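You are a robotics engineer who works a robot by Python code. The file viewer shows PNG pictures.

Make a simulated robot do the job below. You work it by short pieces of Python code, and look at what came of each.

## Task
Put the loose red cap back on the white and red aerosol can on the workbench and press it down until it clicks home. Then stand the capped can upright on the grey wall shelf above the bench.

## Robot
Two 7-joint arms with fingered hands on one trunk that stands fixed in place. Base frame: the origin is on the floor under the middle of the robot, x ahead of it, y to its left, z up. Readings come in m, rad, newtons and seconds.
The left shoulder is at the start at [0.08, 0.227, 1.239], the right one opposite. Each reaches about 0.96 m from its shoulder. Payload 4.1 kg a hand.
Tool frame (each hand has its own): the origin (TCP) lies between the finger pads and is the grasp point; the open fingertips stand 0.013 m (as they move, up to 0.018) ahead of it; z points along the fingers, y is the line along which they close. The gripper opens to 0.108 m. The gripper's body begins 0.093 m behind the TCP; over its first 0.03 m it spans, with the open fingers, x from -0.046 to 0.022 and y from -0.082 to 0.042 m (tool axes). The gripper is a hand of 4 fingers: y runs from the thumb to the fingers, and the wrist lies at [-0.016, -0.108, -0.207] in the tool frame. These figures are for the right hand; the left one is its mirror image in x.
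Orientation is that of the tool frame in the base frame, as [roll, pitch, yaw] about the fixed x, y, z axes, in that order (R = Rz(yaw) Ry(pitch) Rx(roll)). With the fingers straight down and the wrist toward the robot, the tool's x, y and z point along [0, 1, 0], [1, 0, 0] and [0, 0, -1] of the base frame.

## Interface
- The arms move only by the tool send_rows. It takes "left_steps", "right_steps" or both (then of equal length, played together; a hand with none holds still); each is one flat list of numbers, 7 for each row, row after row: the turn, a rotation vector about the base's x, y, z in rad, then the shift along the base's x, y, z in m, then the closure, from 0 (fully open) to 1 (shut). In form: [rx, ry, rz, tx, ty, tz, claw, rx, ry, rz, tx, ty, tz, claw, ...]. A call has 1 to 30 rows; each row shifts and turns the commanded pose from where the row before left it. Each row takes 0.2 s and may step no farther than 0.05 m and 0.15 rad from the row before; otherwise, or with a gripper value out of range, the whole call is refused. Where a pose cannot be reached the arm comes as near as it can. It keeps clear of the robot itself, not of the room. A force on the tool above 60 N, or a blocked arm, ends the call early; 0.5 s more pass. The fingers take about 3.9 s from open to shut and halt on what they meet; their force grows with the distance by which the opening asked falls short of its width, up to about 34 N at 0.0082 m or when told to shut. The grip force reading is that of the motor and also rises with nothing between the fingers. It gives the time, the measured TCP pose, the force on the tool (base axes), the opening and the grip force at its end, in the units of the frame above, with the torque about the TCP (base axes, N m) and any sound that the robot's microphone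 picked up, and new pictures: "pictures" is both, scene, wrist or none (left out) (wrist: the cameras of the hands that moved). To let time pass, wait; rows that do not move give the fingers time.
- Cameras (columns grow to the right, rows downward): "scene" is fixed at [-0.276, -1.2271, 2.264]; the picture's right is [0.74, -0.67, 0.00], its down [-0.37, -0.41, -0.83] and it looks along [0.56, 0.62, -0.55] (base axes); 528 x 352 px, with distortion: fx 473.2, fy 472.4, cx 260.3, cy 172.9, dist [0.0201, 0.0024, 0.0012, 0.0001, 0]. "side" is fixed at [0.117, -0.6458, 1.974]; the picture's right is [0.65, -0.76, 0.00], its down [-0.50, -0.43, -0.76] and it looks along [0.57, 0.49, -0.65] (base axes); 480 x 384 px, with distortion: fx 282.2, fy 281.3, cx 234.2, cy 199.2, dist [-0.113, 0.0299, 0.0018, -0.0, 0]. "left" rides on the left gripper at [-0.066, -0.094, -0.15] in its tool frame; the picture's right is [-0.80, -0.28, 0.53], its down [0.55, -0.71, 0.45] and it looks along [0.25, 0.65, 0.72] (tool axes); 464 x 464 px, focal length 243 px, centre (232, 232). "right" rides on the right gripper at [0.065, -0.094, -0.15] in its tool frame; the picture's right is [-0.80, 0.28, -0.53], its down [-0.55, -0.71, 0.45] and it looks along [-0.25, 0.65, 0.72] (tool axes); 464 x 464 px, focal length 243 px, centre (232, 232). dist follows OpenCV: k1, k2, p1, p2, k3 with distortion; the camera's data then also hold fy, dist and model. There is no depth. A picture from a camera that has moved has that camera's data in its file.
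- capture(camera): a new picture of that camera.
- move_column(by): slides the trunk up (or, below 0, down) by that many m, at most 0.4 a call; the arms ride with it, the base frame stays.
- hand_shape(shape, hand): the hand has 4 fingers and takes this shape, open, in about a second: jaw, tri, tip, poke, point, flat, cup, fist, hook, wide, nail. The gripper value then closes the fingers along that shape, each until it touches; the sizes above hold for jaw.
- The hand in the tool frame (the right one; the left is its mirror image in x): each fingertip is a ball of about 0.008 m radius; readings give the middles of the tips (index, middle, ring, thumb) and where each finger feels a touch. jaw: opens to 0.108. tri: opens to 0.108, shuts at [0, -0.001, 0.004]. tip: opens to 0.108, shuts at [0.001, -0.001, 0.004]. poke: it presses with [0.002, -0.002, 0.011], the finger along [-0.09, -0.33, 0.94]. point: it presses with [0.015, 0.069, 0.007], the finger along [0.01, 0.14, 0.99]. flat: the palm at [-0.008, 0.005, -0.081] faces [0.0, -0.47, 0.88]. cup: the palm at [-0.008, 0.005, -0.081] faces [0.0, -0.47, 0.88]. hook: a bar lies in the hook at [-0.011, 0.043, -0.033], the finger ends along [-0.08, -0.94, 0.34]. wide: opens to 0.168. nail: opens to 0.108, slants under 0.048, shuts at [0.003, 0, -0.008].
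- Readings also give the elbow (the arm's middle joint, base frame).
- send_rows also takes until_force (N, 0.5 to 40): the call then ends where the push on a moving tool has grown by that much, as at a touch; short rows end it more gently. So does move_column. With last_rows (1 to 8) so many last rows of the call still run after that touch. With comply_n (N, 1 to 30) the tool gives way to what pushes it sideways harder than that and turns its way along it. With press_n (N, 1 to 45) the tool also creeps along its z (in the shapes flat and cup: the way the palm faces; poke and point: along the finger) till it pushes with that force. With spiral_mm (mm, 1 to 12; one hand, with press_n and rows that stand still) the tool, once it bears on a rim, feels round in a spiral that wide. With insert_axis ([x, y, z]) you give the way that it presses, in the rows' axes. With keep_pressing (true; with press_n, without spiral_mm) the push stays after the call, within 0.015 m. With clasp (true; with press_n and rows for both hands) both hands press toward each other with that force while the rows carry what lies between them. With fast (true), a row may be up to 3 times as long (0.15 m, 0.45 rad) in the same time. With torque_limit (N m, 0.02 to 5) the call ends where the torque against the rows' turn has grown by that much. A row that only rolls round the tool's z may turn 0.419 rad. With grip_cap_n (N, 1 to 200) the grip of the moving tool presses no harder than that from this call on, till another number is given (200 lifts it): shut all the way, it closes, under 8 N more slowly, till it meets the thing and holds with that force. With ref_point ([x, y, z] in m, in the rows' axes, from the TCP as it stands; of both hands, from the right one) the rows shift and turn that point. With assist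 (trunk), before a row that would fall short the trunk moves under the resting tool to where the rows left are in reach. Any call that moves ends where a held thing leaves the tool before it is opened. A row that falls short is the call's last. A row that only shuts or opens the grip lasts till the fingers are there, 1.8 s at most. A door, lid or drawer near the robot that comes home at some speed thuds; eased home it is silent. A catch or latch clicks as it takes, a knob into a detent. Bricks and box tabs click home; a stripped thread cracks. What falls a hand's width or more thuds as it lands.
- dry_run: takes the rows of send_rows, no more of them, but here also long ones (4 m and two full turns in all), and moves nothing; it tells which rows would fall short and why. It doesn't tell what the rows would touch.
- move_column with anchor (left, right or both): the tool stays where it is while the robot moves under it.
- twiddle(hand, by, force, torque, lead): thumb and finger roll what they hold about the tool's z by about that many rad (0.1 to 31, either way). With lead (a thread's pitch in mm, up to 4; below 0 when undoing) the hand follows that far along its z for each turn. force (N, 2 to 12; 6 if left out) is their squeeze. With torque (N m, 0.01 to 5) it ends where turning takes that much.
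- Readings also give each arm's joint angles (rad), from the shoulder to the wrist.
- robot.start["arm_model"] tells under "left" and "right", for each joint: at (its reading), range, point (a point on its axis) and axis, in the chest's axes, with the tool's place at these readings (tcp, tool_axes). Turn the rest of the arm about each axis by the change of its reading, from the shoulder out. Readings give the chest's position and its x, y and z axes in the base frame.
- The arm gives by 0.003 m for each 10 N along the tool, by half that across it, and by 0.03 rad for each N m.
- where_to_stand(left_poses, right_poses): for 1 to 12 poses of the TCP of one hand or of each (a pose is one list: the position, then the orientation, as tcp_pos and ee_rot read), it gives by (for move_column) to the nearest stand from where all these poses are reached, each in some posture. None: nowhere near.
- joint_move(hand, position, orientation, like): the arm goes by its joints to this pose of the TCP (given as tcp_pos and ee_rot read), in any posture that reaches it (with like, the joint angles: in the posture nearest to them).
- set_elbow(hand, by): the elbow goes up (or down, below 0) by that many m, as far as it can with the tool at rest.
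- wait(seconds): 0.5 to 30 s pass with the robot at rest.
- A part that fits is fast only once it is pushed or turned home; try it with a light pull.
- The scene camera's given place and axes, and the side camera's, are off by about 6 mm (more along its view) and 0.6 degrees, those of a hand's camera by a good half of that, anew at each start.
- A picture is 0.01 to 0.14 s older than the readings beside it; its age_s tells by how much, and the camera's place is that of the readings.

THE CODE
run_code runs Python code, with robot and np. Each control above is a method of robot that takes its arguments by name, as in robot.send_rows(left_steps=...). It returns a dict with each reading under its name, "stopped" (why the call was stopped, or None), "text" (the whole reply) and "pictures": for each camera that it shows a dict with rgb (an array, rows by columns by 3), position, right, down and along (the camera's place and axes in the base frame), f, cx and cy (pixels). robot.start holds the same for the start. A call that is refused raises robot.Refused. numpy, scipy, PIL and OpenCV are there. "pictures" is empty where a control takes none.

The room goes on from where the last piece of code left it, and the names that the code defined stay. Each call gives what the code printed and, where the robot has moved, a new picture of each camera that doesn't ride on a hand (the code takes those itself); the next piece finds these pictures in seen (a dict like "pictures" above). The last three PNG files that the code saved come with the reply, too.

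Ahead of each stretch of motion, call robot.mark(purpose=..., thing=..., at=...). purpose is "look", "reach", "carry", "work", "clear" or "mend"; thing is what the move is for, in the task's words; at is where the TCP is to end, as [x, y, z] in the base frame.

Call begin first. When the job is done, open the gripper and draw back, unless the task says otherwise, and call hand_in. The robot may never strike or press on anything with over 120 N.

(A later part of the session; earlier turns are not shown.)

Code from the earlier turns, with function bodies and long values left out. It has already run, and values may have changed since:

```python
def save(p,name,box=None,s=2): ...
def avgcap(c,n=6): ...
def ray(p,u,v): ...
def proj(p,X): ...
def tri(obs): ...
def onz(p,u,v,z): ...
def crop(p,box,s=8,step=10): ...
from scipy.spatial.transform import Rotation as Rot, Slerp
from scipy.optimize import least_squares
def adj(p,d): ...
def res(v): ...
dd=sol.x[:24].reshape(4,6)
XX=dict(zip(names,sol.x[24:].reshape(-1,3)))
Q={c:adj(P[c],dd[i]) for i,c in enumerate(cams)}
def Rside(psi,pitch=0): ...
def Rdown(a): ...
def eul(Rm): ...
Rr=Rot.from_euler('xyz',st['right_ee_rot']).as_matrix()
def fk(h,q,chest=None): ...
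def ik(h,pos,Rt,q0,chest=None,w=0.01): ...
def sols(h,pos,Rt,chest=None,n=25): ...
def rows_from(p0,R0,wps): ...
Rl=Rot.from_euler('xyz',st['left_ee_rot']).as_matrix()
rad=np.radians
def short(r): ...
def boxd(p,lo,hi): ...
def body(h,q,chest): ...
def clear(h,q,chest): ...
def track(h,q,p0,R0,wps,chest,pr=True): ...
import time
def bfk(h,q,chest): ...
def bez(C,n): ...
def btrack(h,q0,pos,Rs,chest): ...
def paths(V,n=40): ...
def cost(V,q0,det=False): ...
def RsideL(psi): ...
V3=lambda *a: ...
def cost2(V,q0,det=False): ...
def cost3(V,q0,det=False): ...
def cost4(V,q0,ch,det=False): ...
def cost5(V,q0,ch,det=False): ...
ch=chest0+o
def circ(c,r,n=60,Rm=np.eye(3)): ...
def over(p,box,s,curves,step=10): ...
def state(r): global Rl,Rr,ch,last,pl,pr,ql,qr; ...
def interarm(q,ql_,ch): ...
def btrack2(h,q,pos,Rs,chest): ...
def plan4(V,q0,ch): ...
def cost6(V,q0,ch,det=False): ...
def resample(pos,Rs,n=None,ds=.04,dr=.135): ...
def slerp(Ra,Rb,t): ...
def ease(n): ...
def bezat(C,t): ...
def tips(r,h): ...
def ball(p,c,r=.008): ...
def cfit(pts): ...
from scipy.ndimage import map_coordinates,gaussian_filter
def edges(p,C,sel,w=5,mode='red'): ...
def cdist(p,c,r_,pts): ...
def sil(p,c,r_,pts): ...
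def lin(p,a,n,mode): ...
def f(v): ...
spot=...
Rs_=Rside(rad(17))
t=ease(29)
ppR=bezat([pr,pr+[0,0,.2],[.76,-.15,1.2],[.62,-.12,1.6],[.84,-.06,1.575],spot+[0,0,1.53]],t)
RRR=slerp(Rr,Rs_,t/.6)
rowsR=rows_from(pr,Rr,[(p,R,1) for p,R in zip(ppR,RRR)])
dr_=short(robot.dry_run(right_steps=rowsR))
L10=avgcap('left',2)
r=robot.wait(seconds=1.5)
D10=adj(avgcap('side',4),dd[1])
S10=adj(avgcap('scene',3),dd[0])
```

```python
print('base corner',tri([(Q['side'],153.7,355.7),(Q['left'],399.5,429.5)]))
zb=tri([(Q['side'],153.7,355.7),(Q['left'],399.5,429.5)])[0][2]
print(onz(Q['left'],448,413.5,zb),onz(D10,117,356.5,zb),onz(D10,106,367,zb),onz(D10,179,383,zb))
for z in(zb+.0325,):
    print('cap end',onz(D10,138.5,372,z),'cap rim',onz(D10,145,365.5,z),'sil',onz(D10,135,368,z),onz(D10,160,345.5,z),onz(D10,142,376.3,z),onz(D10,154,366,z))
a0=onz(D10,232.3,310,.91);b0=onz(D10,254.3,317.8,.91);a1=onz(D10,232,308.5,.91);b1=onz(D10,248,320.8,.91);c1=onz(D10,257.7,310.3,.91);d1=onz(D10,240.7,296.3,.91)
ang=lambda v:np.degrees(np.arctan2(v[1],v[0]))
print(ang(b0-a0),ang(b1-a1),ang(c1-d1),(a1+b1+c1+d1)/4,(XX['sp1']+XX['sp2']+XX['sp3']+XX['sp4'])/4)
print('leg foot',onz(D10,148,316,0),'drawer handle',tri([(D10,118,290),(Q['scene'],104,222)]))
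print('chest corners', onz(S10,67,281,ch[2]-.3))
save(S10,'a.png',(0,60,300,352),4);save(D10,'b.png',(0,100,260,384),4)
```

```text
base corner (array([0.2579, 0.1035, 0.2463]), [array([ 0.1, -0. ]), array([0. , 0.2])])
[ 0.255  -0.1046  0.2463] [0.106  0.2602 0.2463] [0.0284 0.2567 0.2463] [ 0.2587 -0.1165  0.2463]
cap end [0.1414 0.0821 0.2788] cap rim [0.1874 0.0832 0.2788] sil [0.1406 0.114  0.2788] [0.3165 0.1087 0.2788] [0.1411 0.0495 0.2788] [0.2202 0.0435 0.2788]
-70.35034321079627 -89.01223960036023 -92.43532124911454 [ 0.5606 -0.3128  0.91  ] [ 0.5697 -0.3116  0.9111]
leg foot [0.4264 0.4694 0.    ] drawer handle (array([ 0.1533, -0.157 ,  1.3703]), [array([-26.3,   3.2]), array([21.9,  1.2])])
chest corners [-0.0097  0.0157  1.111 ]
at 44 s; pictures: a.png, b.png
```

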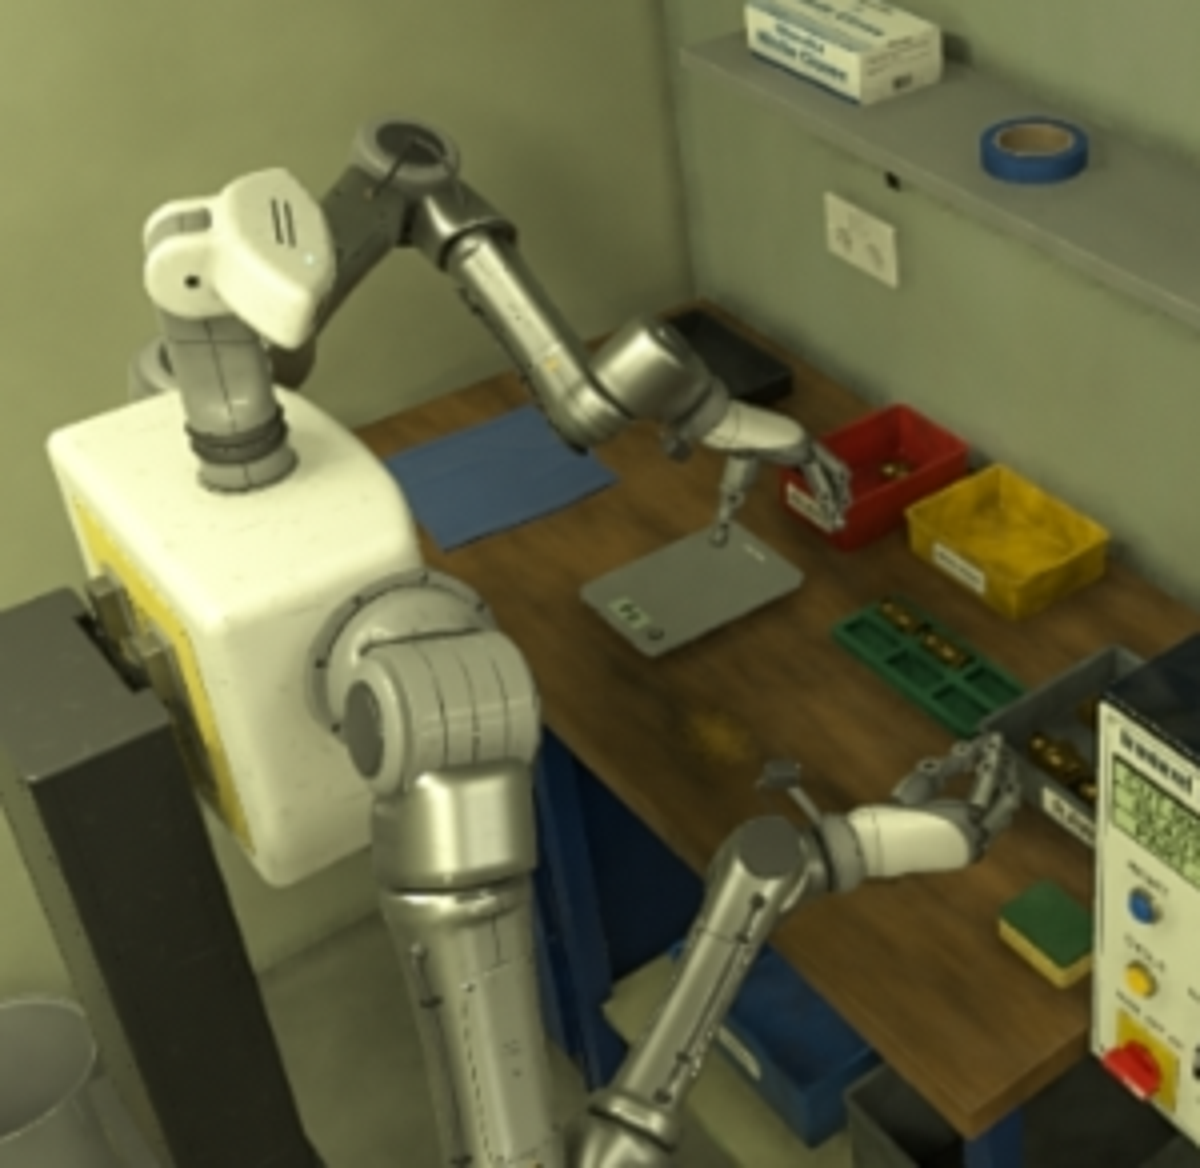

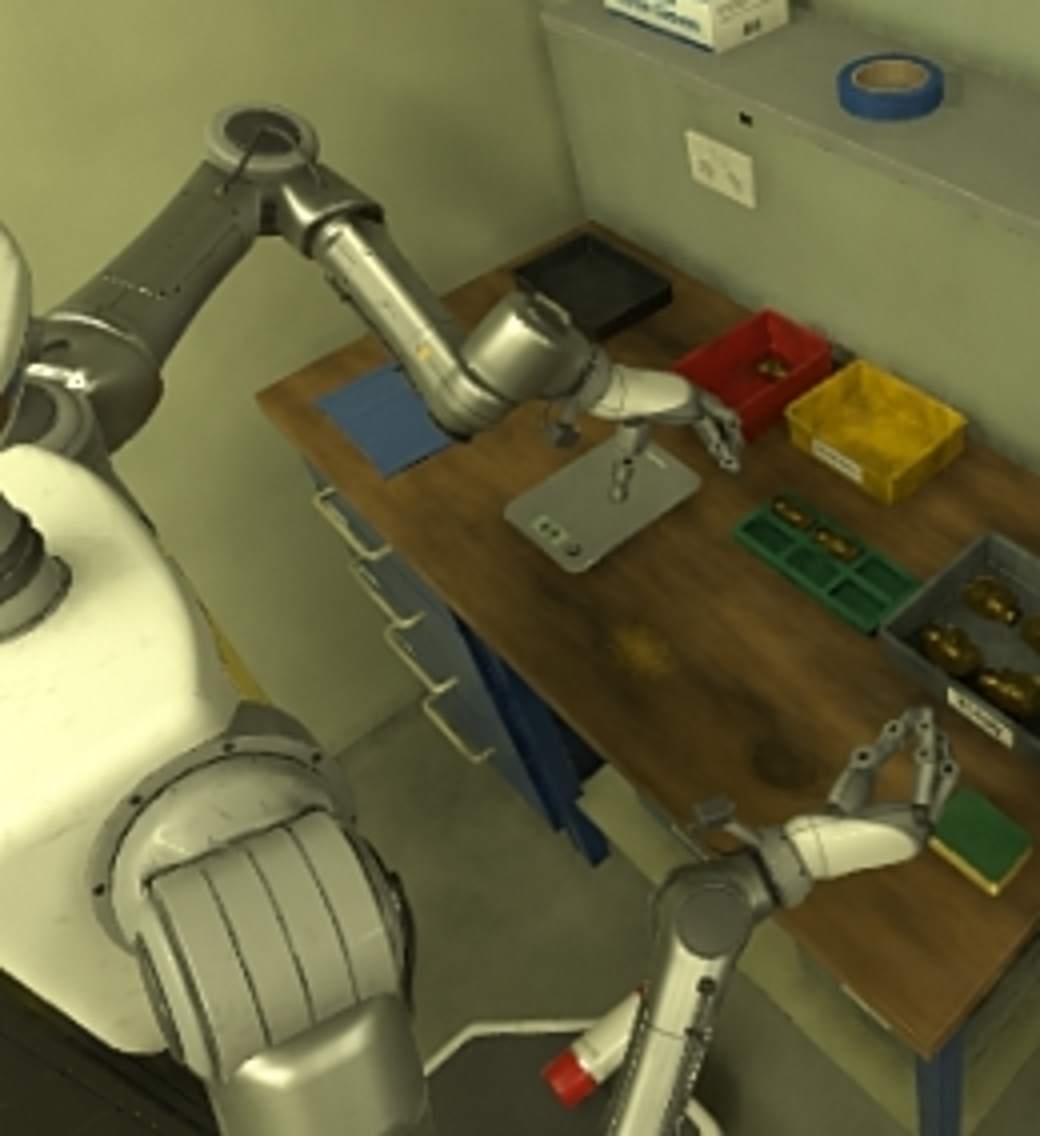

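```python
RG=Rdown(rad(90));print(RG)
for z in (.262,.27,.28,.30,.35):
    print(z,robot.where_to_stand(right_poses=[[.24,.08,z]+eul(RG)])['text'],'|',robot.where_to_stand(left_poses=[[.24,.08,z]+eul(Rdown(rad(-90)))])['text'])
chL=ch-[0,0,.4]
sols('right',[.24,.08,.265],RG,chL,40)
print('left');sols('left',[.24,.08,.265],Rdown(rad(-90)),chL,20)
```

```text
[[-1.  0.  0.]
 [ 0.  1.  0.]
 [ 0.  0. -1.]]
0.262 by: None | by: None
0.27 by: None | by: None
0.28 by: -0.5 | by: -0.4
0.3 by: -0.4 | by: -0.4
0.35 by: -0.4 | by: -0.4
[-0.37 -0.4  -0.32  1.34  0.22 -1.06 -1.61] elbow [-0.01 -0.08  0.67] wrist [ 0.26 -0.03  0.47]
[-0.37 -0.4  -0.32  1.34  0.22 -1.06 -1.61] elbow [-0.01 -0.08  0.67] wrist [ 0.26 -0.03  0.47]
[-0.37 -0.4  -0.32  1.34  0.22 -1.06 -1.61] elbow [-0.01 -0.08  0.67] wrist [ 0.26 -0.03  0.47]
[-0.3  -0.21 -0.22  1.2  -2.65  0.97  1.35] elbow [-0.   -0.15  0.64] wrist [ 0.26 -0.03  0.47]
[ 1.05 -0.2  -2.56  1.38  2.75  0.56 -1.16] elbow [ 0.36 -0.1   0.79] wrist [ 0.26 -0.03  0.47]
[ 0.98 -0.06 -2.37  1.36  2.86  0.45 -1.5 ] elbow [ 0.37 -0.15  0.77] wrist [ 0.26 -0.03  0.47]
[-0.1   0.1  -1.03  1.41  0.45 -0.76 -0.82] elbow [ 0.05 -0.25  0.63] wrist [ 0.26 -0.03  0.47]
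[-0.04  0.12 -0.81  1.15 -2.33  0.7   1.84] elbow [ 0.08 -0.26  0.63] wrist [ 0.26 -0.03  0.47]
[-0.06  0.13 -1.09  1.41  0.46 -0.73 -0.75] elbow [ 0.06 -0.26  0.63] wrist [ 0.26 -0.03  0.47]
[ 0.76  0.14 -1.99  1.25 -2.86  0.27 -2.51] elbow [ 0.34 -0.23  0.72] wrist [ 0.26 -0.03  0.47]
[ 0.76  0.14 -1.99  1.25 -2.86  0.27 -2.51] elbow [ 0.34 -0.23  0.72] wrist [ 0.26 -0.03  0.47]
[ 0.76  0.14 -1.99  1.25 -2.86  0.27 -2.51] elbow [ 0.34 -0.23  0.72] wrist [ 0.26 -0.03  0.47]
[ 0.76  0.14 -1.99  1.25 -2.86  0.27 -2.51] elbow [ 0.34 -0.23  0.72] wrist [ 0.26 -0.03  0.47]
[-0.    0.15 -0.87  1.15 -2.31  0.67  1.89] elbow [ 0.09 -0.27  0.63] wrist [ 0.26 -0.03  0.47]
[ 0.02  0.16 -0.91  1.15 -2.29  0.65  1.92] elbow [ 0.1  -0.28  0.63] wrist [ 0.26 -0.03  0.47]
[-0.01  0.17 -1.17  1.41  0.45 -0.69 -0.65] elbow [ 0.08 -0.27  0.63] wrist [ 0.26 -0.03  0.47]
[ 0.05  0.18 -0.96  1.15 -2.27  0.63  1.96] elbow [ 0.11 -0.28  0.63] wrist [ 0.26 -0.03  0.47]
[ 0.03  0.19 -1.24  1.41  0.45 -0.65 -0.56] elbow [ 0.09 -0.28  0.63] wrist [ 0.26 -0.03  0.47]
[ 0.15  0.22 -1.12  1.14 -2.22  0.54  2.1 ] elbow [ 0.14 -0.29  0.64] wrist [ 0.26 -0.03  0.47]
[ 0.16  0.25 -1.44  1.4   0.39 -0.54 -0.29] elbow [ 0.14 -0.3   0.64] wrist [ 0.26 -0.03  0.47]
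[ 0.53  0.25 -2.    1.28 -0.19 -0.28  0.87] elbow [ 0.27 -0.29  0.68] wrist [ 0.26 -0.03  0.47]
[ 0.53  0.26 -1.99  1.28 -0.17 -0.28  0.84] elbow [ 0.26 -0.29  0.68] wrist [ 0.26 -0.03  0.47]
[ 0.5   0.26 -1.95  1.3  -0.11 -0.3   0.73] elbow [ 0.26 -0.3   0.68] wrist [ 0.26 -0.03  0.47]
[ 0.47  0.27 -1.91  1.31 -0.04 -0.32  0.62] elbow [ 0.25 -0.3   0.67] wrist [ 0.26 -0.03  0.47]
[ 0.29  0.28 -1.63  1.38  0.28 -0.45  0.02] elbow [ 0.18 -0.31  0.65] wrist [ 0.26 -0.03  0.47]
left
[-0.15  0.41 -0.91  1.62  0.72 -0.78 -1.03] elbow [0.03 0.37 0.65] wrist [0.26 0.19 0.47]
[-0.09  0.47 -1.03  1.62  0.72 -0.69 -0.91] elbow [0.05 0.39 0.66] wrist [0.26 0.19 0.47]
[-0.04  0.47 -0.89  1.29 -1.95  0.63  1.66] elbow [0.07 0.39 0.66] wrist [0.26 0.19 0.47]
[-0.03  0.49 -0.92  1.29 -1.93  0.61  1.67] elbow [0.08 0.4  0.66] wrist [0.26 0.19 0.47]
[ 0.01  0.51 -0.98  1.28 -1.9   0.57  1.7 ] elbow [0.09 0.4  0.66] wrist [0.26 0.19 0.47]
[ 0.65  0.53 -1.9   1.39 -2.69  0.1  -2.94] elbow [0.31 0.38 0.74] wrist [0.26 0.19 0.47]
[ 0.07  0.57 -1.31  1.62  0.64 -0.5  -0.61] elbow [0.11 0.42 0.67] wrist [0.26 0.19 0.47]
[ 0.46  0.59 -1.88  1.34 -0.81 -0.05  1.28] elbow [0.24 0.42 0.71] wrist [0.26 0.19 0.47]
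[ 0.43  0.6  -1.87  1.4  -0.41 -0.11  0.85] elbow [0.23 0.42 0.71] wrist [0.26 0.19 0.47]
[ 0.25  0.62 -1.6   1.57  0.39 -0.32 -0.16] elbow [0.17 0.43 0.69] wrist [0.26 0.19 0.47]
[ 0.26  0.62 -1.61  1.57  0.37 -0.31 -0.13] elbow [0.17 0.43 0.69] wrist [0.26 0.19 0.47]
[ 0.32  0.62 -1.72  1.53  0.18 -0.24  0.14] elbow [0.19 0.43 0.7 ] wrist [0.26 0.19 0.47]
[ 0.32  0.62 -1.72  1.53  0.18 -0.24  0.13] elbow [0.19 0.43 0.7 ] wrist [0.26 0.19 0.47]
at 44 s; pictures: scene, side
```

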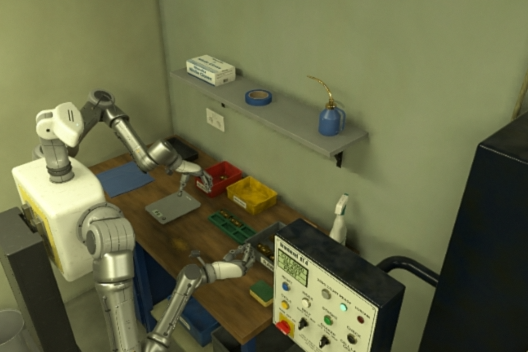

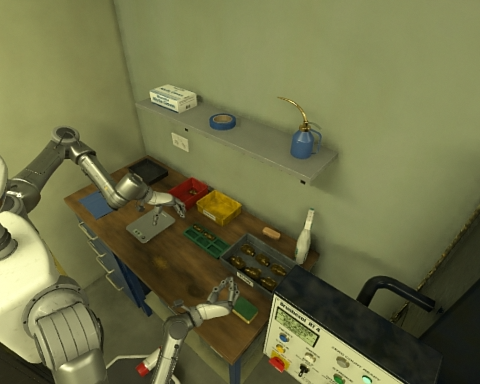

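```python
def ok(h,p,Rm): return robot.where_to_stand(**{h+'_poses':[list(map(float,p))+eul(Rm)]})['by']
def zmin(h,x,y,Rm,lo=.2,hi=.32):
    if ok(h,[x,y,lo],Rm) is not None: return lo
    for _ in range(6):
        m=(lo+hi)/2
        if ok(h,[x,y,m],Rm) is None: lo=m
        else: hi=m
    return round(hi,4)
t0=time.time()
print(repr(ok('right',[.24,.08,.2],RG)),time.time()-t0)
```

```text
None 0.16097164154052734
at 44 s; pictures: scene, side
```

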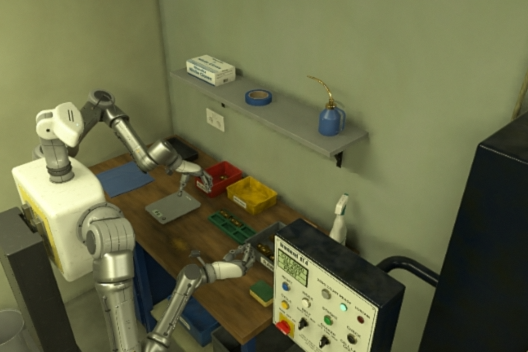

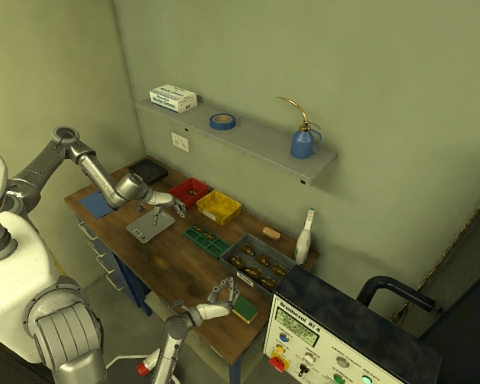

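```python
for x in (.2,.24,.255,.27,.285,.3):
    print(x,zmin('right',x,.08,RG),zmin('left',x,.08,Rdown(rad(-90))))
for a in (-15,-7,7,15):
    Rm=Rot.from_rotvec([rad(a),0,0]).as_matrix()
    print('roll',a,zmin('right',.245,.08,Rm@RG),zmin('left',.245,.08,Rm@Rdown(rad(-90))))
```

```text
0.2 0.2731 0.2731
0.24 0.2731 0.2731
0.255 0.2731 0.2731
0.27 0.2731 0.2731
0.285 0.2731 0.2731
0.3 0.2281 0.2712
roll -15 0.275 0.2863
roll -7 0.2731 0.2769
roll 7 0.2731 0.2806
roll 15 0.275 0.2881
at 44 s; pictures: scene, side
```

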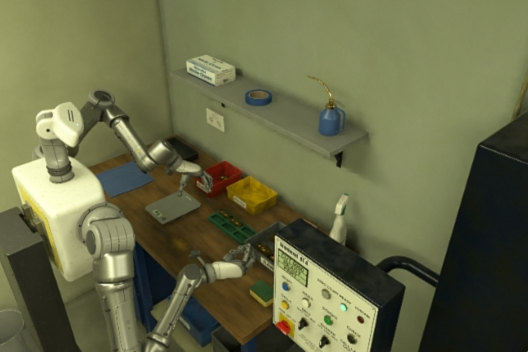

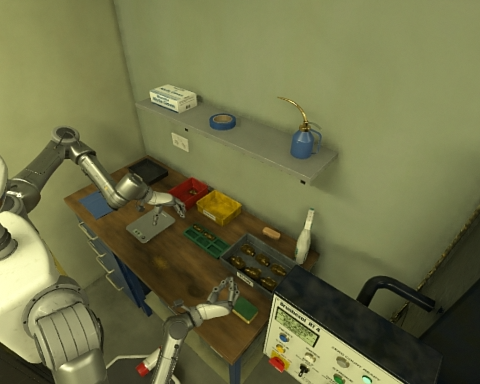

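```python
def show(h,q0,pp,RR,chest,st_=2):
    Qs,PT,E=btrack2(h,q0[None],pp[None],RR[None],chest)
    for k in list(range(0,len(pp)-1,st_))+[len(pp)-1]: print(pp[k].round(3),Qs[0,k].round(2),'elb',PT[0,k,3].round(2),'wr',PT[0,k,5].round(2),clear(h,Qs[0,k],chest))
    return Qs[0,-1]
t=ease(30)
print(Rot.from_matrix(RG@Rr.T).as_rotvec())
ppR=bezat([pr,[.40,-.2,1.0],[.25,-.08,.98],[.245,.08,.82]],t);RRR=slerp(Rr,RG,np.linspace(0,1,31)[1:])
q=show('right',qr,ppR,RRR,ch,3)
q=show('right',q,np.linspace([.245,.08,.42],[.245,.08,.273],8),np.array([RG]*8),ch-[0,0,.4],4)
w=[(p,R,0) for p,R in zip(ppR[2::3],RRR[2::3])]+[(V3(.245,.08,.673),RG,0)]
print(short(robot.dry_run(right_steps=rows_from(pr,Rr,w))))
RGL=Rdown(rad(-90))
ppL=bezat([pl,[.42,.09,1.0],[.25,.08,.98],[.245,.08,.82]],t);RRL=slerp(Rl,RGL,t/.8)
q=show('left',ql,ppL,RRL,ch,3)
q=show('left',q,np.linspace([.245,.08,.42],[.245,.08,.273],8),np.array([RGL]*8),ch-[0,0,.4],4)
w=[(p,R,0) for p,R in zip(ppL[2::3],RRL[2::3])]+[(V3(.245,.08,.673),RGL,0)]
print(short(robot.dry_run(left_steps=rows_from(pl,Rl,w))))
```

```text
[-2.0059 -0.395   2.    ]
[ 0.507 -0.27   1.126] [-0.33  0.53 -0.21  2.38  2.37  0.68 -0.53] elb [-0.03 -0.42  1.09] wr [ 0.27 -0.27  1.1 ] [0.114, 0.385, 0.163]
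[ 0.483 -0.253  1.1  ] [-0.4   0.61 -0.22  2.33  2.2   0.43 -0.47] elb [-0.05 -0.45  1.11] wr [ 0.25 -0.3   1.07] [0.12, 0.403, 0.141]
[ 0.449 -0.229  1.07 ] [-0.48  0.56 -0.19  2.3   1.93  0.11 -0.41] elb [-0.08 -0.43  1.12] wr [ 0.24 -0.33  1.05] [0.135, 0.433, 0.128]
[ 0.409 -0.198  1.039] [-0.56  0.37 -0.05  2.26  1.82 -0.34 -0.56] elb [-0.12 -0.36  1.1 ] wr [ 0.22 -0.34  1.04] [0.165, 0.47, 0.107]
[ 0.366 -0.159  1.008] [-0.58  0.41 -0.11  2.26  1.78 -0.49 -0.73] elb [-0.12 -0.37  1.11] wr [ 0.21 -0.33  1.03] [0.191, 0.514, 0.091]
[ 0.325 -0.114  0.976] [-0.57  0.48 -0.27  2.29  1.57 -0.54 -0.77] elb [-0.12 -0.39  1.11] wr [ 0.2  -0.31  1.03] [0.221, 0.561, 0.096]
[ 0.291 -0.066  0.942] [-0.53  0.46 -0.45  2.3   1.22 -0.63 -0.72] elb [-0.11 -0.39  1.1 ] wr [ 0.21 -0.27  1.03] [0.246, 0.609, 0.078]
[ 0.267 -0.018  0.907] [-0.47  0.38 -0.6   2.26  0.89 -0.79 -0.69] elb [-0.09 -0.35  1.08] wr [ 0.22 -0.21  1.03] [0.279, 0.638, 0.066]
[0.252 0.026 0.871] [-0.39  0.28 -0.76  2.17  0.62 -0.96 -0.69] elb [-0.06 -0.32  1.06] wr [ 0.23 -0.15  1.03] [0.322, 0.628, 0.066]
[0.246 0.062 0.838] [-0.28  0.18 -0.9   2.04  0.41 -1.12 -0.69] elb [-0.02 -0.28  1.04] wr [ 0.25 -0.08  1.03] [0.366, 0.614, 0.079]
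[0.245 0.08  0.82 ] [-0.2   0.12 -0.98  1.94  0.32 -1.22 -0.7 ] elb [ 0.01 -0.26  1.03] wr [ 0.26 -0.03  1.03] [0.381, 0.606, 0.084]
[0.245 0.08  0.42 ] [-0.2   0.12 -0.98  1.94  0.32 -1.22 -0.7 ] elb [ 0.01 -0.26  0.63] wr [ 0.26 -0.03  0.63] [0.379, 0.787, 0.14]
[0.245 0.08  0.336] [-0.17  0.11 -0.97  1.67  0.37 -0.99 -0.79] elb [ 0.02 -0.25  0.63] wr [ 0.26 -0.03  0.54] [0.378, 0.786, 0.213]
[0.245 0.08  0.273] [-0.12  0.08 -0.97  1.43  0.45 -0.82 -0.88] elb [ 0.04 -0.24  0.63] wr [ 0.26 -0.03  0.48] [0.377, 0.785, 0.257]
{'every row is in reach': ''}
[0.553 0.099 1.143] [ 1.42  1.04 -1.73  2.33  0.57 -1.05  1.57] elb [0.39 0.47 1.45] wr [0.46 0.15 1.35] [0.527, 0.265, 0.249]
[0.523 0.097 1.114] [ 1.34  1.04 -1.76  2.36  0.45 -1.01  1.53] elb [0.39 0.48 1.43] wr [0.43 0.16 1.32] [0.525, 0.305, 0.22]
[0.483 0.094 1.081] [ 1.25  1.04 -1.81  2.39  0.3  -0.96  1.47] elb [0.38 0.49 1.4 ] wr [0.4  0.17 1.29] [0.515, 0.354, 0.186]
[0.435 0.091 1.046] [ 1.16  1.03 -1.88  2.41  0.15 -0.89  1.38] elb [0.37 0.5  1.37] wr [0.37 0.18 1.25] [0.503, 0.389, 0.151]
[0.384 0.088 1.012] [ 1.08  1.02 -1.95  2.41  0.01 -0.82  1.28] elb [0.36 0.5  1.34] wr [0.34 0.19 1.22] [0.492, 0.402, 0.117]
[0.337 0.085 0.978] [ 1.02  0.98 -2.03  2.38 -0.09 -0.73  1.16] elb [0.35 0.5  1.32] wr [0.31 0.19 1.18] [0.487, 0.412, 0.083]
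[0.297 0.083 0.943] [ 0.98  0.93 -2.11  2.32 -0.16 -0.63  1.05] elb [0.35 0.49 1.3 ] wr [0.29 0.19 1.15] [0.489, 0.416, 0.067]
[0.269 0.081 0.907] [ 0.96  0.87 -2.17  2.23 -0.2  -0.52  0.96] elb [0.36 0.48 1.28] wr [0.28 0.19 1.11] [0.496, 0.415, 0.073]
[0.253 0.08  0.871] [ 0.88  0.83 -2.16  2.14 -0.25 -0.5   0.94] elb [0.34 0.47 1.25] wr [0.27 0.19 1.08] [0.505, 0.437, 0.08]
[0.246 0.08  0.838] [ 0.8   0.8  -2.13  2.05 -0.29 -0.46  0.94] elb [0.33 0.47 1.22] wr [0.26 0.19 1.04] [0.514, 0.46, 0.087]
[0.245 0.08  0.82 ] [ 0.76  0.78 -2.11  1.99 -0.31 -0.43  0.94] elb [0.32 0.46 1.21] wr [0.26 0.19 1.03] [0.518, 0.472, 0.084]
[0.245 0.08  0.42 ] [ 0.76  0.78 -2.11  1.99 -0.31 -0.43  0.94] elb [0.32 0.46 0.81] wr [0.26 0.19 0.63] [0.698, 0.708, -0.008]
[0.245 0.08  0.336] [ 0.59  0.7  -2.01  1.69 -0.37 -0.27  0.92] elb [0.28 0.45 0.76] wr [0.26 0.19 0.54] [0.736, 0.76, 0.043]
[0.245 0.08  0.273] [ 0.46  0.61 -1.89  1.43 -0.42 -0.12  0.88] elb [0.24 0.43 0.72] wr [0.26 0.19 0.48] [0.738, 0.774, 0.096]
{'every row is in reach': ''}
at 44 s; pictures: scene, side
```

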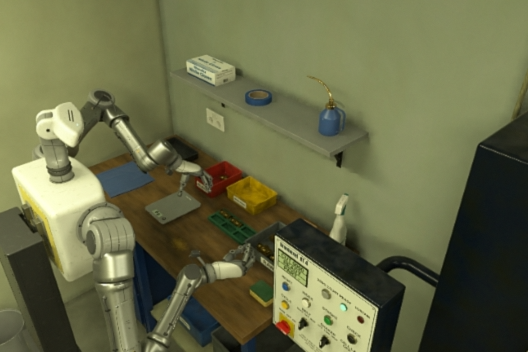

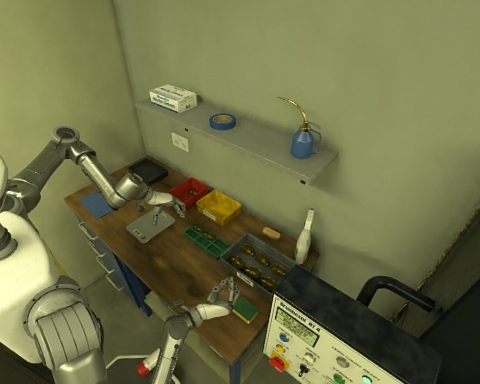

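```python
print(short(robot.dry_run(left_steps=[0,0,0,0,0,.4,0])));track('left',ql,pl,Rl,[(pl+[0,0,.2],Rl,0),(pl+[0,0,.4],Rl,0)],ch)
n=24;t=ease(n)
ppR=bezat([pr,[.39,-.2,1.02],[.245,-.08,.99],[.24,.08,.83]],t);RRR=slerp(Rr,RG,np.linspace(0,1,n+1)[1:])
rowsR=rows_from(pr,Rr,[(p,R,0) for p,R in zip(ppR,RRR)]);dr_=short(robot.dry_run(right_steps=rowsR));print(dr_)
if 'every row is in reach' in dr_:
    robot.mark(purpose='mend',thing='capped can',at=[.24,.08,.273])
    r=robot.send_rows(right_steps=rowsR);print(r['text']);state(r)
    R11=avgcap('right',2);save(R11,'right.png')
```

```text
{'every row is in reach': ''}
[0.561 0.1   1.352] [ 1.86  1.19 -1.55  2.35  1.24 -1.09  1.36] elb [0.35 0.47 1.59] err 0.0 [0.524 0.175 0.267]
[0.561 0.1   1.551] [ 2.16  1.18 -1.38  2.01  1.76 -1.3   1.02] elb [0.31 0.45 1.67] err 0.0 [0.538 0.173 0.467]
{'every row is in reach': ''}
time: 50.3
left_tcp_pos: [0.561, 0.1021, 1.1507]
left_ee_rot: [3.135, 0.001, 1.219]
left_wrist_force: [-0.1, -0.3, -0.5]
left_moment: [-0.01, 0.0, -0.01]
left_grip_width: 0.1056
left_grasp_force: 0.0
left_shape: jaw
left_fingertips: [[-0.0091, 0.0578, 0.0051], [0.0102, 0.0608, 0.0044], [0.0283, 0.0622, -0.0006], [0.0074, -0.0619, 0.0022]]
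left_joint angles: [1.436, 1.045, -1.717, 2.327, 0.6, -1.061, 1.578]
left_elbow: [0.3933, 0.472, 1.455]
right_tcp_pos: [0.2393, 0.0801, 0.8301]
right_ee_rot: [3.14, 0.002, 3.132]
right_wrist_force: [0.8, 0.6, 1.1]
right_moment: [0.01, 0.0, 0.0]
right_grip_width: 0.1053
right_grasp_force: 0.1
right_shape: jaw
right_fingertips: [[0.0085, 0.0569, 0.0052], [-0.0103, 0.0613, 0.0042], [-0.0282, 0.0611, 0.0002], [-0.0073, -0.0609, 0.0022]]
right_joint angles: [-0.115, 0.215, -1.094, 1.984, 0.309, -1.169, -0.527]
right_elbow: [0.0369, -0.2895, 1.0363]
right joints allow a turn about the tool's z of: [0.524, -4.014]
trunk travel left (down, up): [-0.918, 0.022]
chest position: [0.0032, 0.0011, 1.411]
chest axes: [[1.0, 0.0, -0.0026], [0.0, 1.0, -0.0008], [0.0026, 0.0008, 1.0]]
at 50 s; pictures: scene, side, right.png
```

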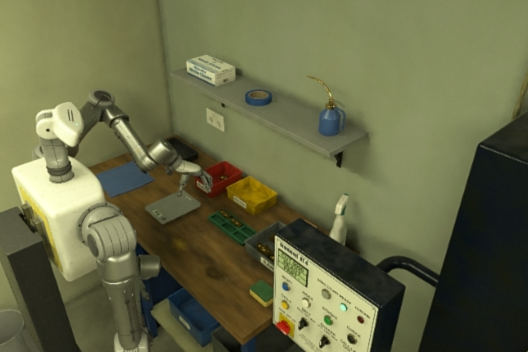

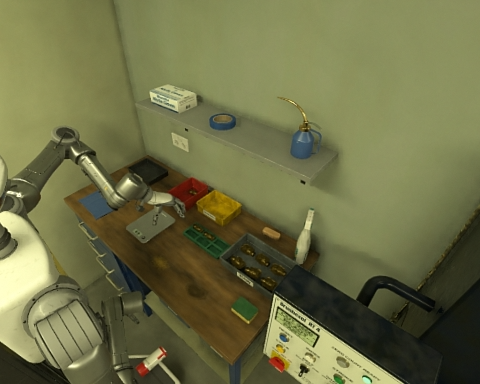

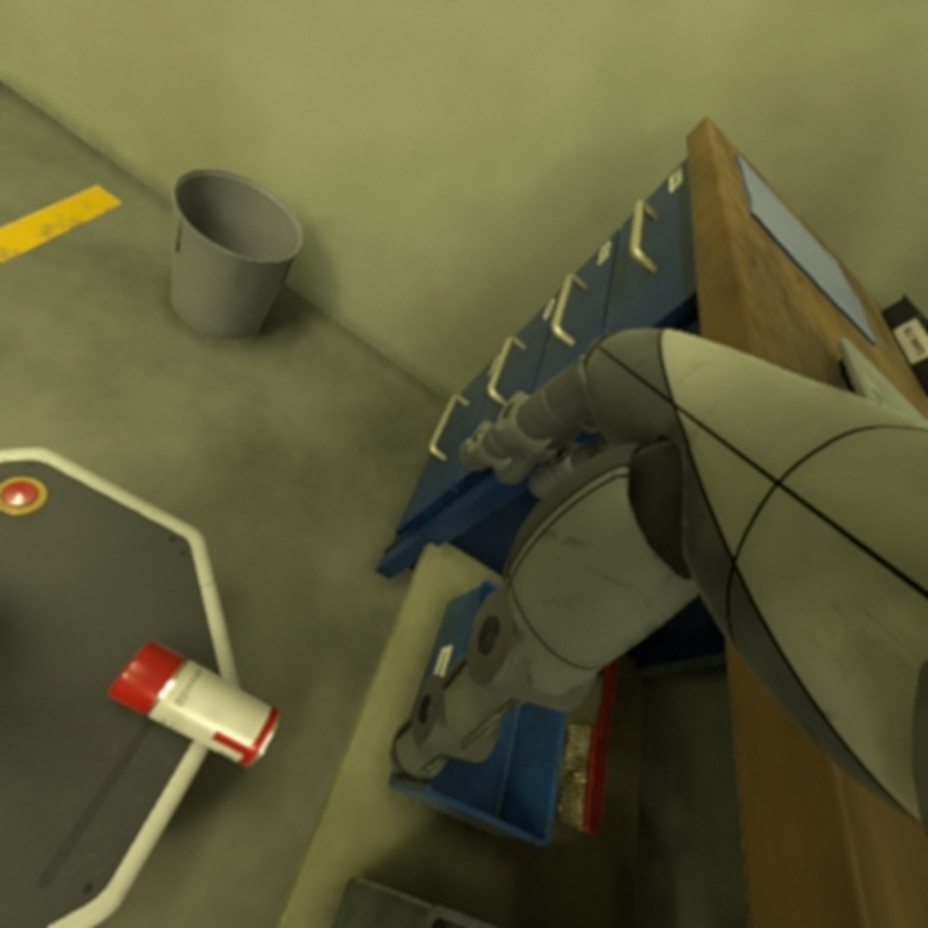

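```python
D11=adj(avgcap('side',4),dd[1]);r11=last
a=tri([(D11,141.5,369),(R11,72.5,339.5)]);b=tri([(D11,162.7,351),(R11,130,367.5)]);print(a,b)
if max(a[0][2],b[0][2])<.34:
    robot.mark(purpose='mend',thing='capped can',at=[.24,.08,.273])
    r=robot.move_column(by=-0.4,anchor='left');print(r['text']);state(r);r12=r
    R12=avgcap('right',4);save(R12,'right.png')
crop(R11,(40,300,160,400),8).save('a.png');crop(D11,(120,335,190,384),12).save('b.png')
```

```text
(array([0.16  , 0.07  , 0.3088]), [array([-0.3,  0.2]), array([0.7, 0.4])]) (array([0.305 , 0.0689, 0.2853]), [array([-0.1,  0.2]), array([0.5, 0. ])])
time: 56.7
left_tcp_pos: [0.5611, 0.1023, 1.1511]
left_ee_rot: [3.135, 0.001, 1.219]
left_wrist_force: [-0.2, -0.2, -0.2]
left_moment: [0.03, -0.02, 0.05]
left_grip_width: 0.1056
left_grasp_force: 0.2
left_shape: jaw
left_fingertips: [[-0.0091, 0.0578, 0.0051], [0.0102, 0.0608, 0.0044], [0.0283, 0.0622, -0.0006], [0.0074, -0.0619, 0.0022]]
left_joint angles: [2.175, 1.187, -1.388, 2.016, 1.77, -1.295, 1.018]
left_elbow: [0.3051, 0.446, 1.2793]
right_tcp_pos: [0.24, 0.0806, 0.4299]
right_ee_rot: [3.14, 0.002, 3.132]
right_wrist_force: [0.6, 0.1, -0.5]
right_moment: [0.0, 0.02, 0.0]
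right_grip_width: 0.1053
right_grasp_force: 0.0
right_shape: jaw
right_fingertips: [[0.0085, 0.0569, 0.0052], [-0.0103, 0.0613, 0.0042], [-0.0282, 0.0611, 0.0002], [-0.0073, -0.0609, 0.0022]]
right_joint angles: [-0.112, 0.218, -1.096, 1.988, 0.312, -1.169, -0.524]
right_elbow: [0.0405, -0.2925, 0.6331]
trunk travel left (down, up): [-0.518, 0.422]
chest position: [0.0021, 0.0005, 1.0111]
chest axes: [[1.0, 0.0, -0.0025], [0.0, 1.0, -0.0007], [0.0025, 0.0007, 1.0]]
at 57 s; pictures: scene, side, right.png, a.png, b.png
```

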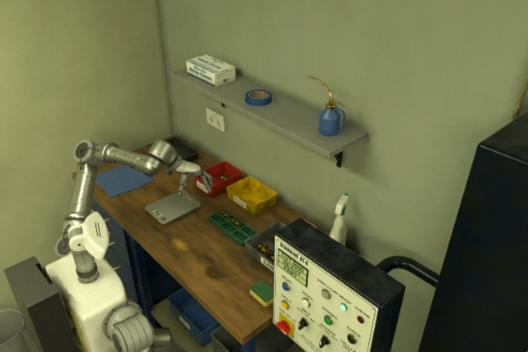

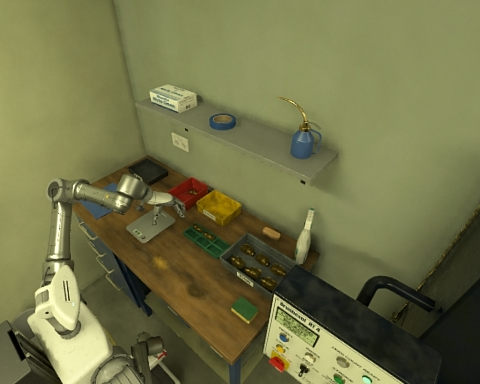

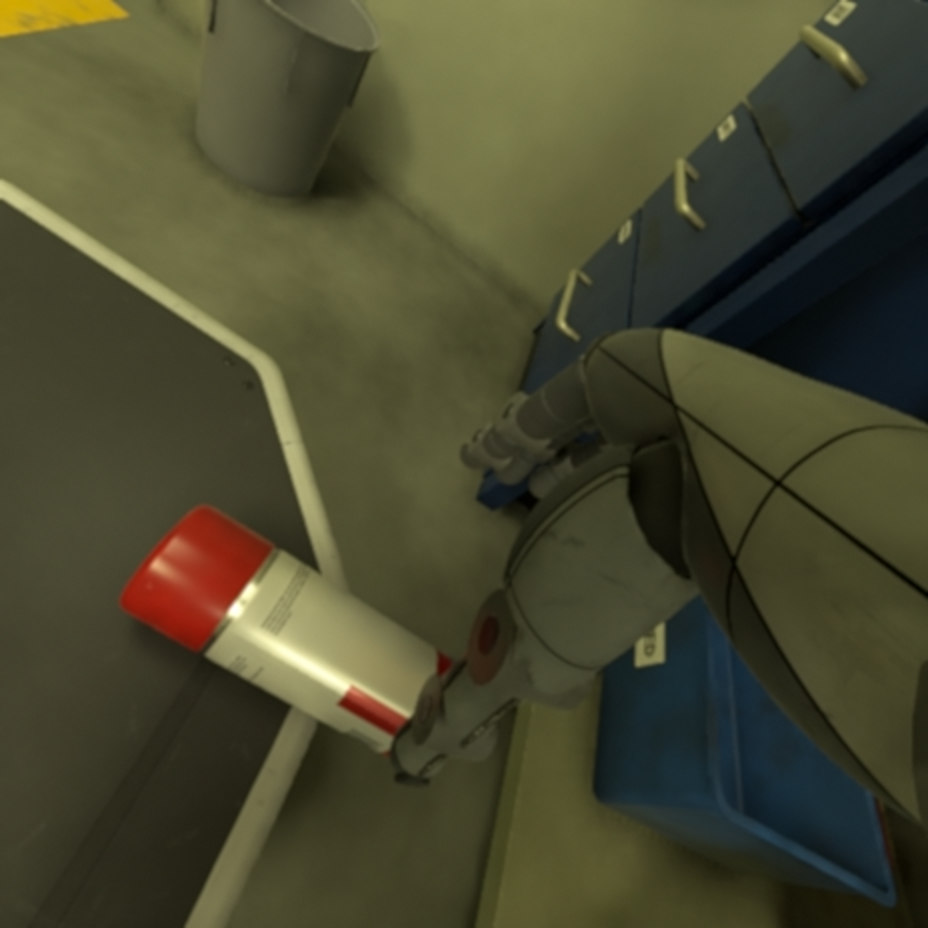

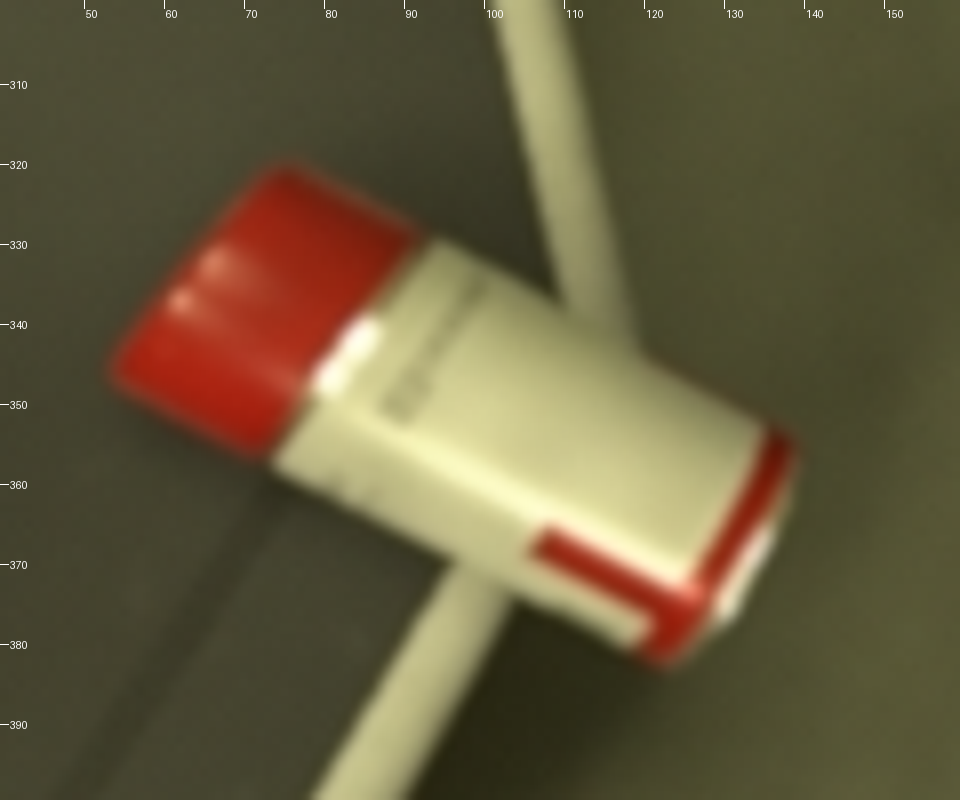

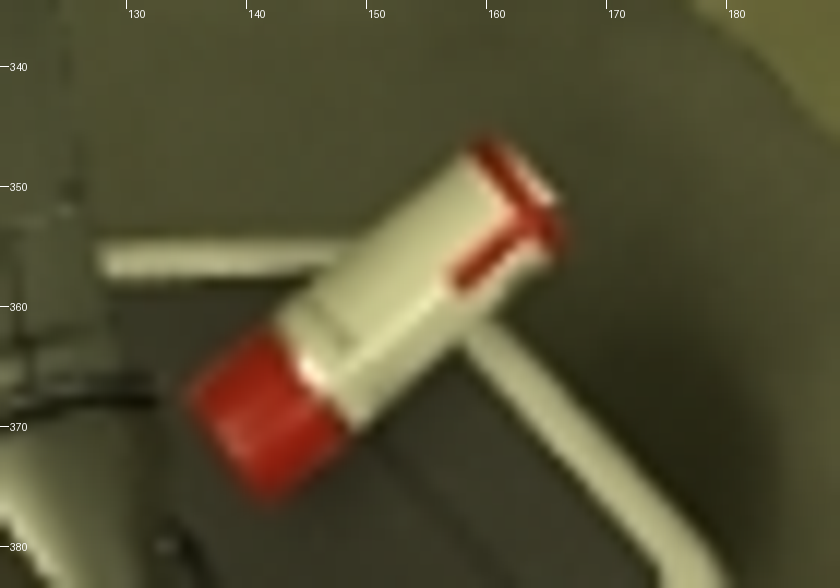

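```python
def lin2(p,a,n,w=4):
    f=p['rgb'][...,0];s=np.arange(-w,w,.1);n=np.array(n)/np.linalg.norm(n)
    v=map_coordinates(f,[a[1]+s*n[1],a[0]+s*n[0]],order=3);k=np.argmin(gaussian_filter(np.gradient(v),4));return np.array(a)+s[k]*n
up=(.5,-.86);dn=(-.5,.86)
E12=[lin2(R12,a,up) for a in[(143,276),(152,281),(182,299),(195,308),(210,318)]]+[lin2(R12,a,dn) for a in[(107,330),(120,338),(137,349),(165,365),(180,373)]]
E11=[lin2(R11,a,up,3) for a in[(97,331),(104,334.5),(123,346),(130,350)]]+[lin2(R11,a,dn,3) for a in[(78,360.5),(90,366.5),(108,375.5),(115,379)]]
ED=[lin2(D11,a,(-.66,-.75),2) for a in[(152,352),(156,348.5),(144,359.5)]]+[lin2(D11,a,(.66,.75),2) for a in[(152,367.8),(155,365),(163,358)]]
def sild(p,c,ax,pts):
    o_=[]
    for u,v in pts:
        o,d=ray(p,u,v);n=np.cross(d,ax);n/=np.linalg.norm(n);o_.append((abs(n@(c-o))-.0324)*p['f']/np.linalg.norm(c-o))
    return np.array(o_)
def fx(v):
    c=V3(.24,v[0],v[1]);ax=V3(1,v[2],v[3]);ax/=np.linalg.norm(ax)
    return np.r_[sild(R12,c,ax,E12)/.4,sild(R11,c,ax,E11)/1.,sild(D11,c,ax,ED)/1.5]
s=least_squares(fx,[.08,.28,0,0],x_scale=.01);print(s.x,s.fun.round(1))
cc=V3(.24,*s.x[:2]);ax=V3(1,*s.x[2:]);ax/=np.linalg.norm(ax)
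def along(p,u,v):
    o,d=ray(p,u,v);return np.linalg.lstsq(np.c_[ax,-d],o-cc,rcond=None)[0][0]
print('shoulder',along(R12,140,274.5),along(R12,102,327),'bottom',along(R11,140,355),along(R11,124,383.5))
ey=np.cross([0,0,1],ax);ey/=np.linalg.norm(ey);Rc=np.c_[ey,np.cross(ax,ey),ax]
sh=(along(R12,140,274.5)+along(R12,102,327))/2
over(R12,(40,220,280,410),5,[circ(cc+ax*(sh+k),.0324,60,Rc) for k in(-.048,0,.124)]).save('a.png')
print('base corner',tri([(R12,130,181),(R11,97,267.5),(D10,117,356.5)]))
for z in (.28,.275,.272,.27,.267,.263):
    print(z,short(robot.dry_run(right_steps=[0,0,0,0,0,z-pr[2],0])))
```

```text
[ 0.0723  0.2882 -0.0313 -0.0857] [ 0.2  0.1 -0.5 -0.1  0.2 -0.2 -0.1  0.3  1.  -1.2  0.5  0.4 -0.5 -0.6 -0.1  0.   0.4  0.4 -0.  -0.1  0.1 -0.  -0.1 -0.7]
shoulder -0.05599918214106144 -0.05572778428611216 bottom 0.07054790755323798 0.07112643336294525
base corner (array([0.1019, 0.251 , 0.2583]), [array([ 2.8, -0.4]), array([0.4, 0.3]), array([-0.3,  0.9])])
0.28 {'every row is in reach': ''}
0.275 {'every row is in reach': ''}
0.272 {'every row is in reach': ''}
0.27 {'every row is in reach': ''}
0.267 {'right hand would fall short': "row 1 (row 1: the arm would meet the robot's body; short by 0.005 m and 0.0 rad; no clear posture reaches the last pose from here; with assist the robot looks for a place from which the rows are in reach)"}
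0.263 {'right hand would fall short': "row 1 (row 1: the arm would meet the robot's body; short by 0.009 m and 0.0 rad; no clear posture reaches the last pose from here; with assist the robot looks for a place from which the rows are in reach)"}
at 57 s; pictures: scene, side, a.png
```

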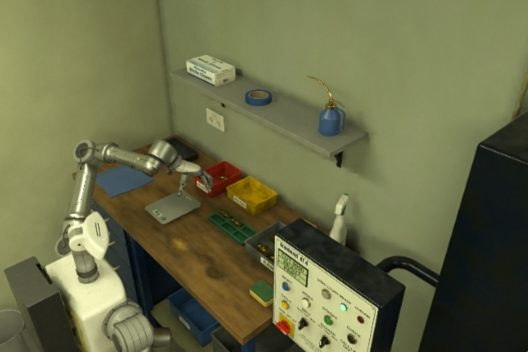

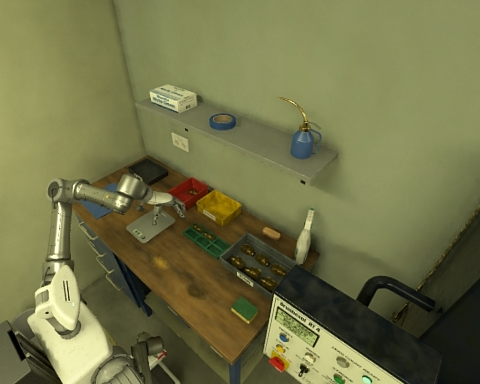

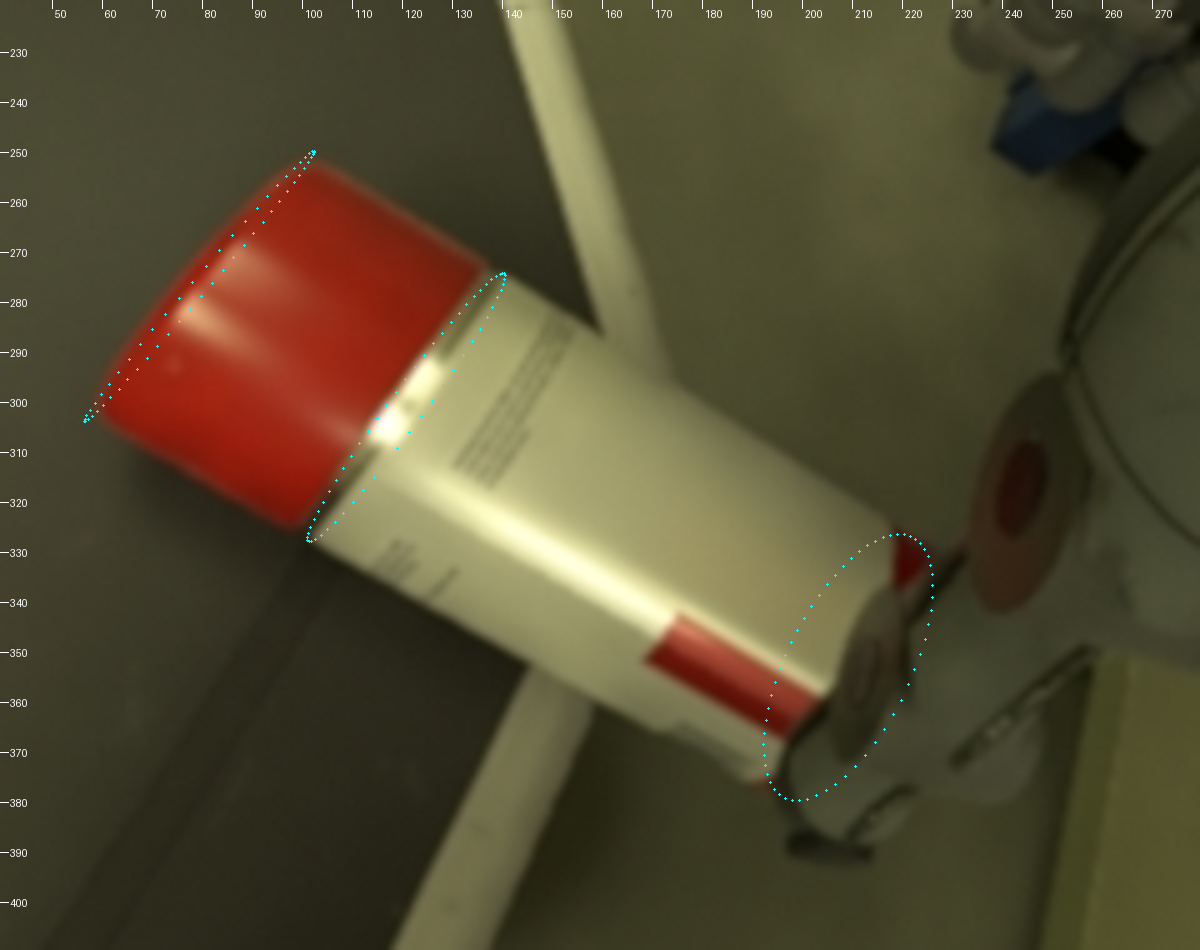

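```python
E12b=E12[:8]+[lin(R12,(115,259),up,'red'),lin(R12,(130,268),up,'red'),lin(R12,(75,313),dn,'red'),lin(R12,(92,322),dn,'red')]
E12o=E12;E12=E12b[:8]
s=least_squares(fx,[.08,.28,0,0],x_scale=.01);print(s.x,s.fun.round(1))
RG2=Rdown(rad(90-2.5))@Rot.from_rotvec([0,rad(1.5),0]).as_matrix();print(RG2)
tg=V3(.234,.0728,.274);t=ease(11)
ppR=bezat([pr,np.r_[tg[:2],.37],np.r_[tg[:2],.33],tg],t);RRR=slerp(Rr,RG2,t*2)
rowsR=rows_from(pr,Rr,[(p,R,0) for p,R in zip(ppR,RRR)]);dr_=short(robot.dry_run(right_steps=rowsR));print(dr_)
if 'every row is in reach' in dr_:
    robot.mark(purpose='mend',thing='capped can',at=tg.tolist())
    r=robot.send_rows(right_steps=rowsR);print(r['text']);state(r);r13=r
    R13=avgcap('right',4);over(R13,(40,120,360,420),4,[circ(cc+ax*(sh+k),.0324,60,Rc) for k in(-.048,0,.124)]).save('a.png')
```

```text
[ 0.0716  0.2898 -0.0537 -0.0344] [ 0.1  0.1 -0.5 -0.   0.3  0.2 -0.  -0.1  0.4  0.4 -0.3 -0.3 -0.  -0.1  0.  -0.1 -0.  -0.1  0.1 -0.  -0.1 -0.7]
[[-0.9987  0.0436 -0.0262]
 [ 0.0436  0.999   0.0011]
 [ 0.0262  0.     -0.9997]]
{'every row is in reach': ''}
time: 59.2
left_tcp_pos: [0.5612, 0.1024, 1.1505]
left_ee_rot: [3.135, -0.001, 1.219]
left_wrist_force: [-0.6, 0.1, 0.7]
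left_moment: [0.01, -0.03, 0.01]
left_grip_width: 0.1056
left_grasp_force: 0.0
left_shape: jaw
left_fingertips: [[-0.0091, 0.0578, 0.0051], [0.0102, 0.0608, 0.0044], [0.0283, 0.0622, -0.0006], [0.0074, -0.0619, 0.0022]]
left_joint angles: [2.175, 1.187, -1.388, 2.018, 1.768, -1.293, 1.018]
left_elbow: [0.306, 0.4479, 1.2744]
right_tcp_pos: [0.2334, 0.0709, 0.2755]
right_ee_rot: [3.142, -0.026, 3.1]
right_wrist_force: [1.2, 0.7, 0.2]
right_moment: [0.01, 0.01, 0.0]
right_grip_width: 0.1053
right_grasp_force: 0.1
right_shape: jaw
right_fingertips: [[0.0085, 0.0569, 0.0052], [-0.0103, 0.0613, 0.0042], [-0.0282, 0.0611, 0.0002], [-0.0073, -0.0609, 0.0022]]
right_joint angles: [-0.077, 0.166, -1.093, 1.475, 0.438, -0.754, -0.681]
right_elbow: [0.0508, -0.2774, 0.6307]
right joints allow a turn about the tool's z of: [0.524, -1.92]
trunk travel left (down, up): [-0.518, 0.422]
chest position: [0.0021, 0.0006, 1.0112]
chest axes: [[1.0, 0.0, -0.0025], [0.0, 1.0, -0.0008], [0.0025, 0.0008, 1.0]]
at 59 s; pictures: scene, side, a.png
```

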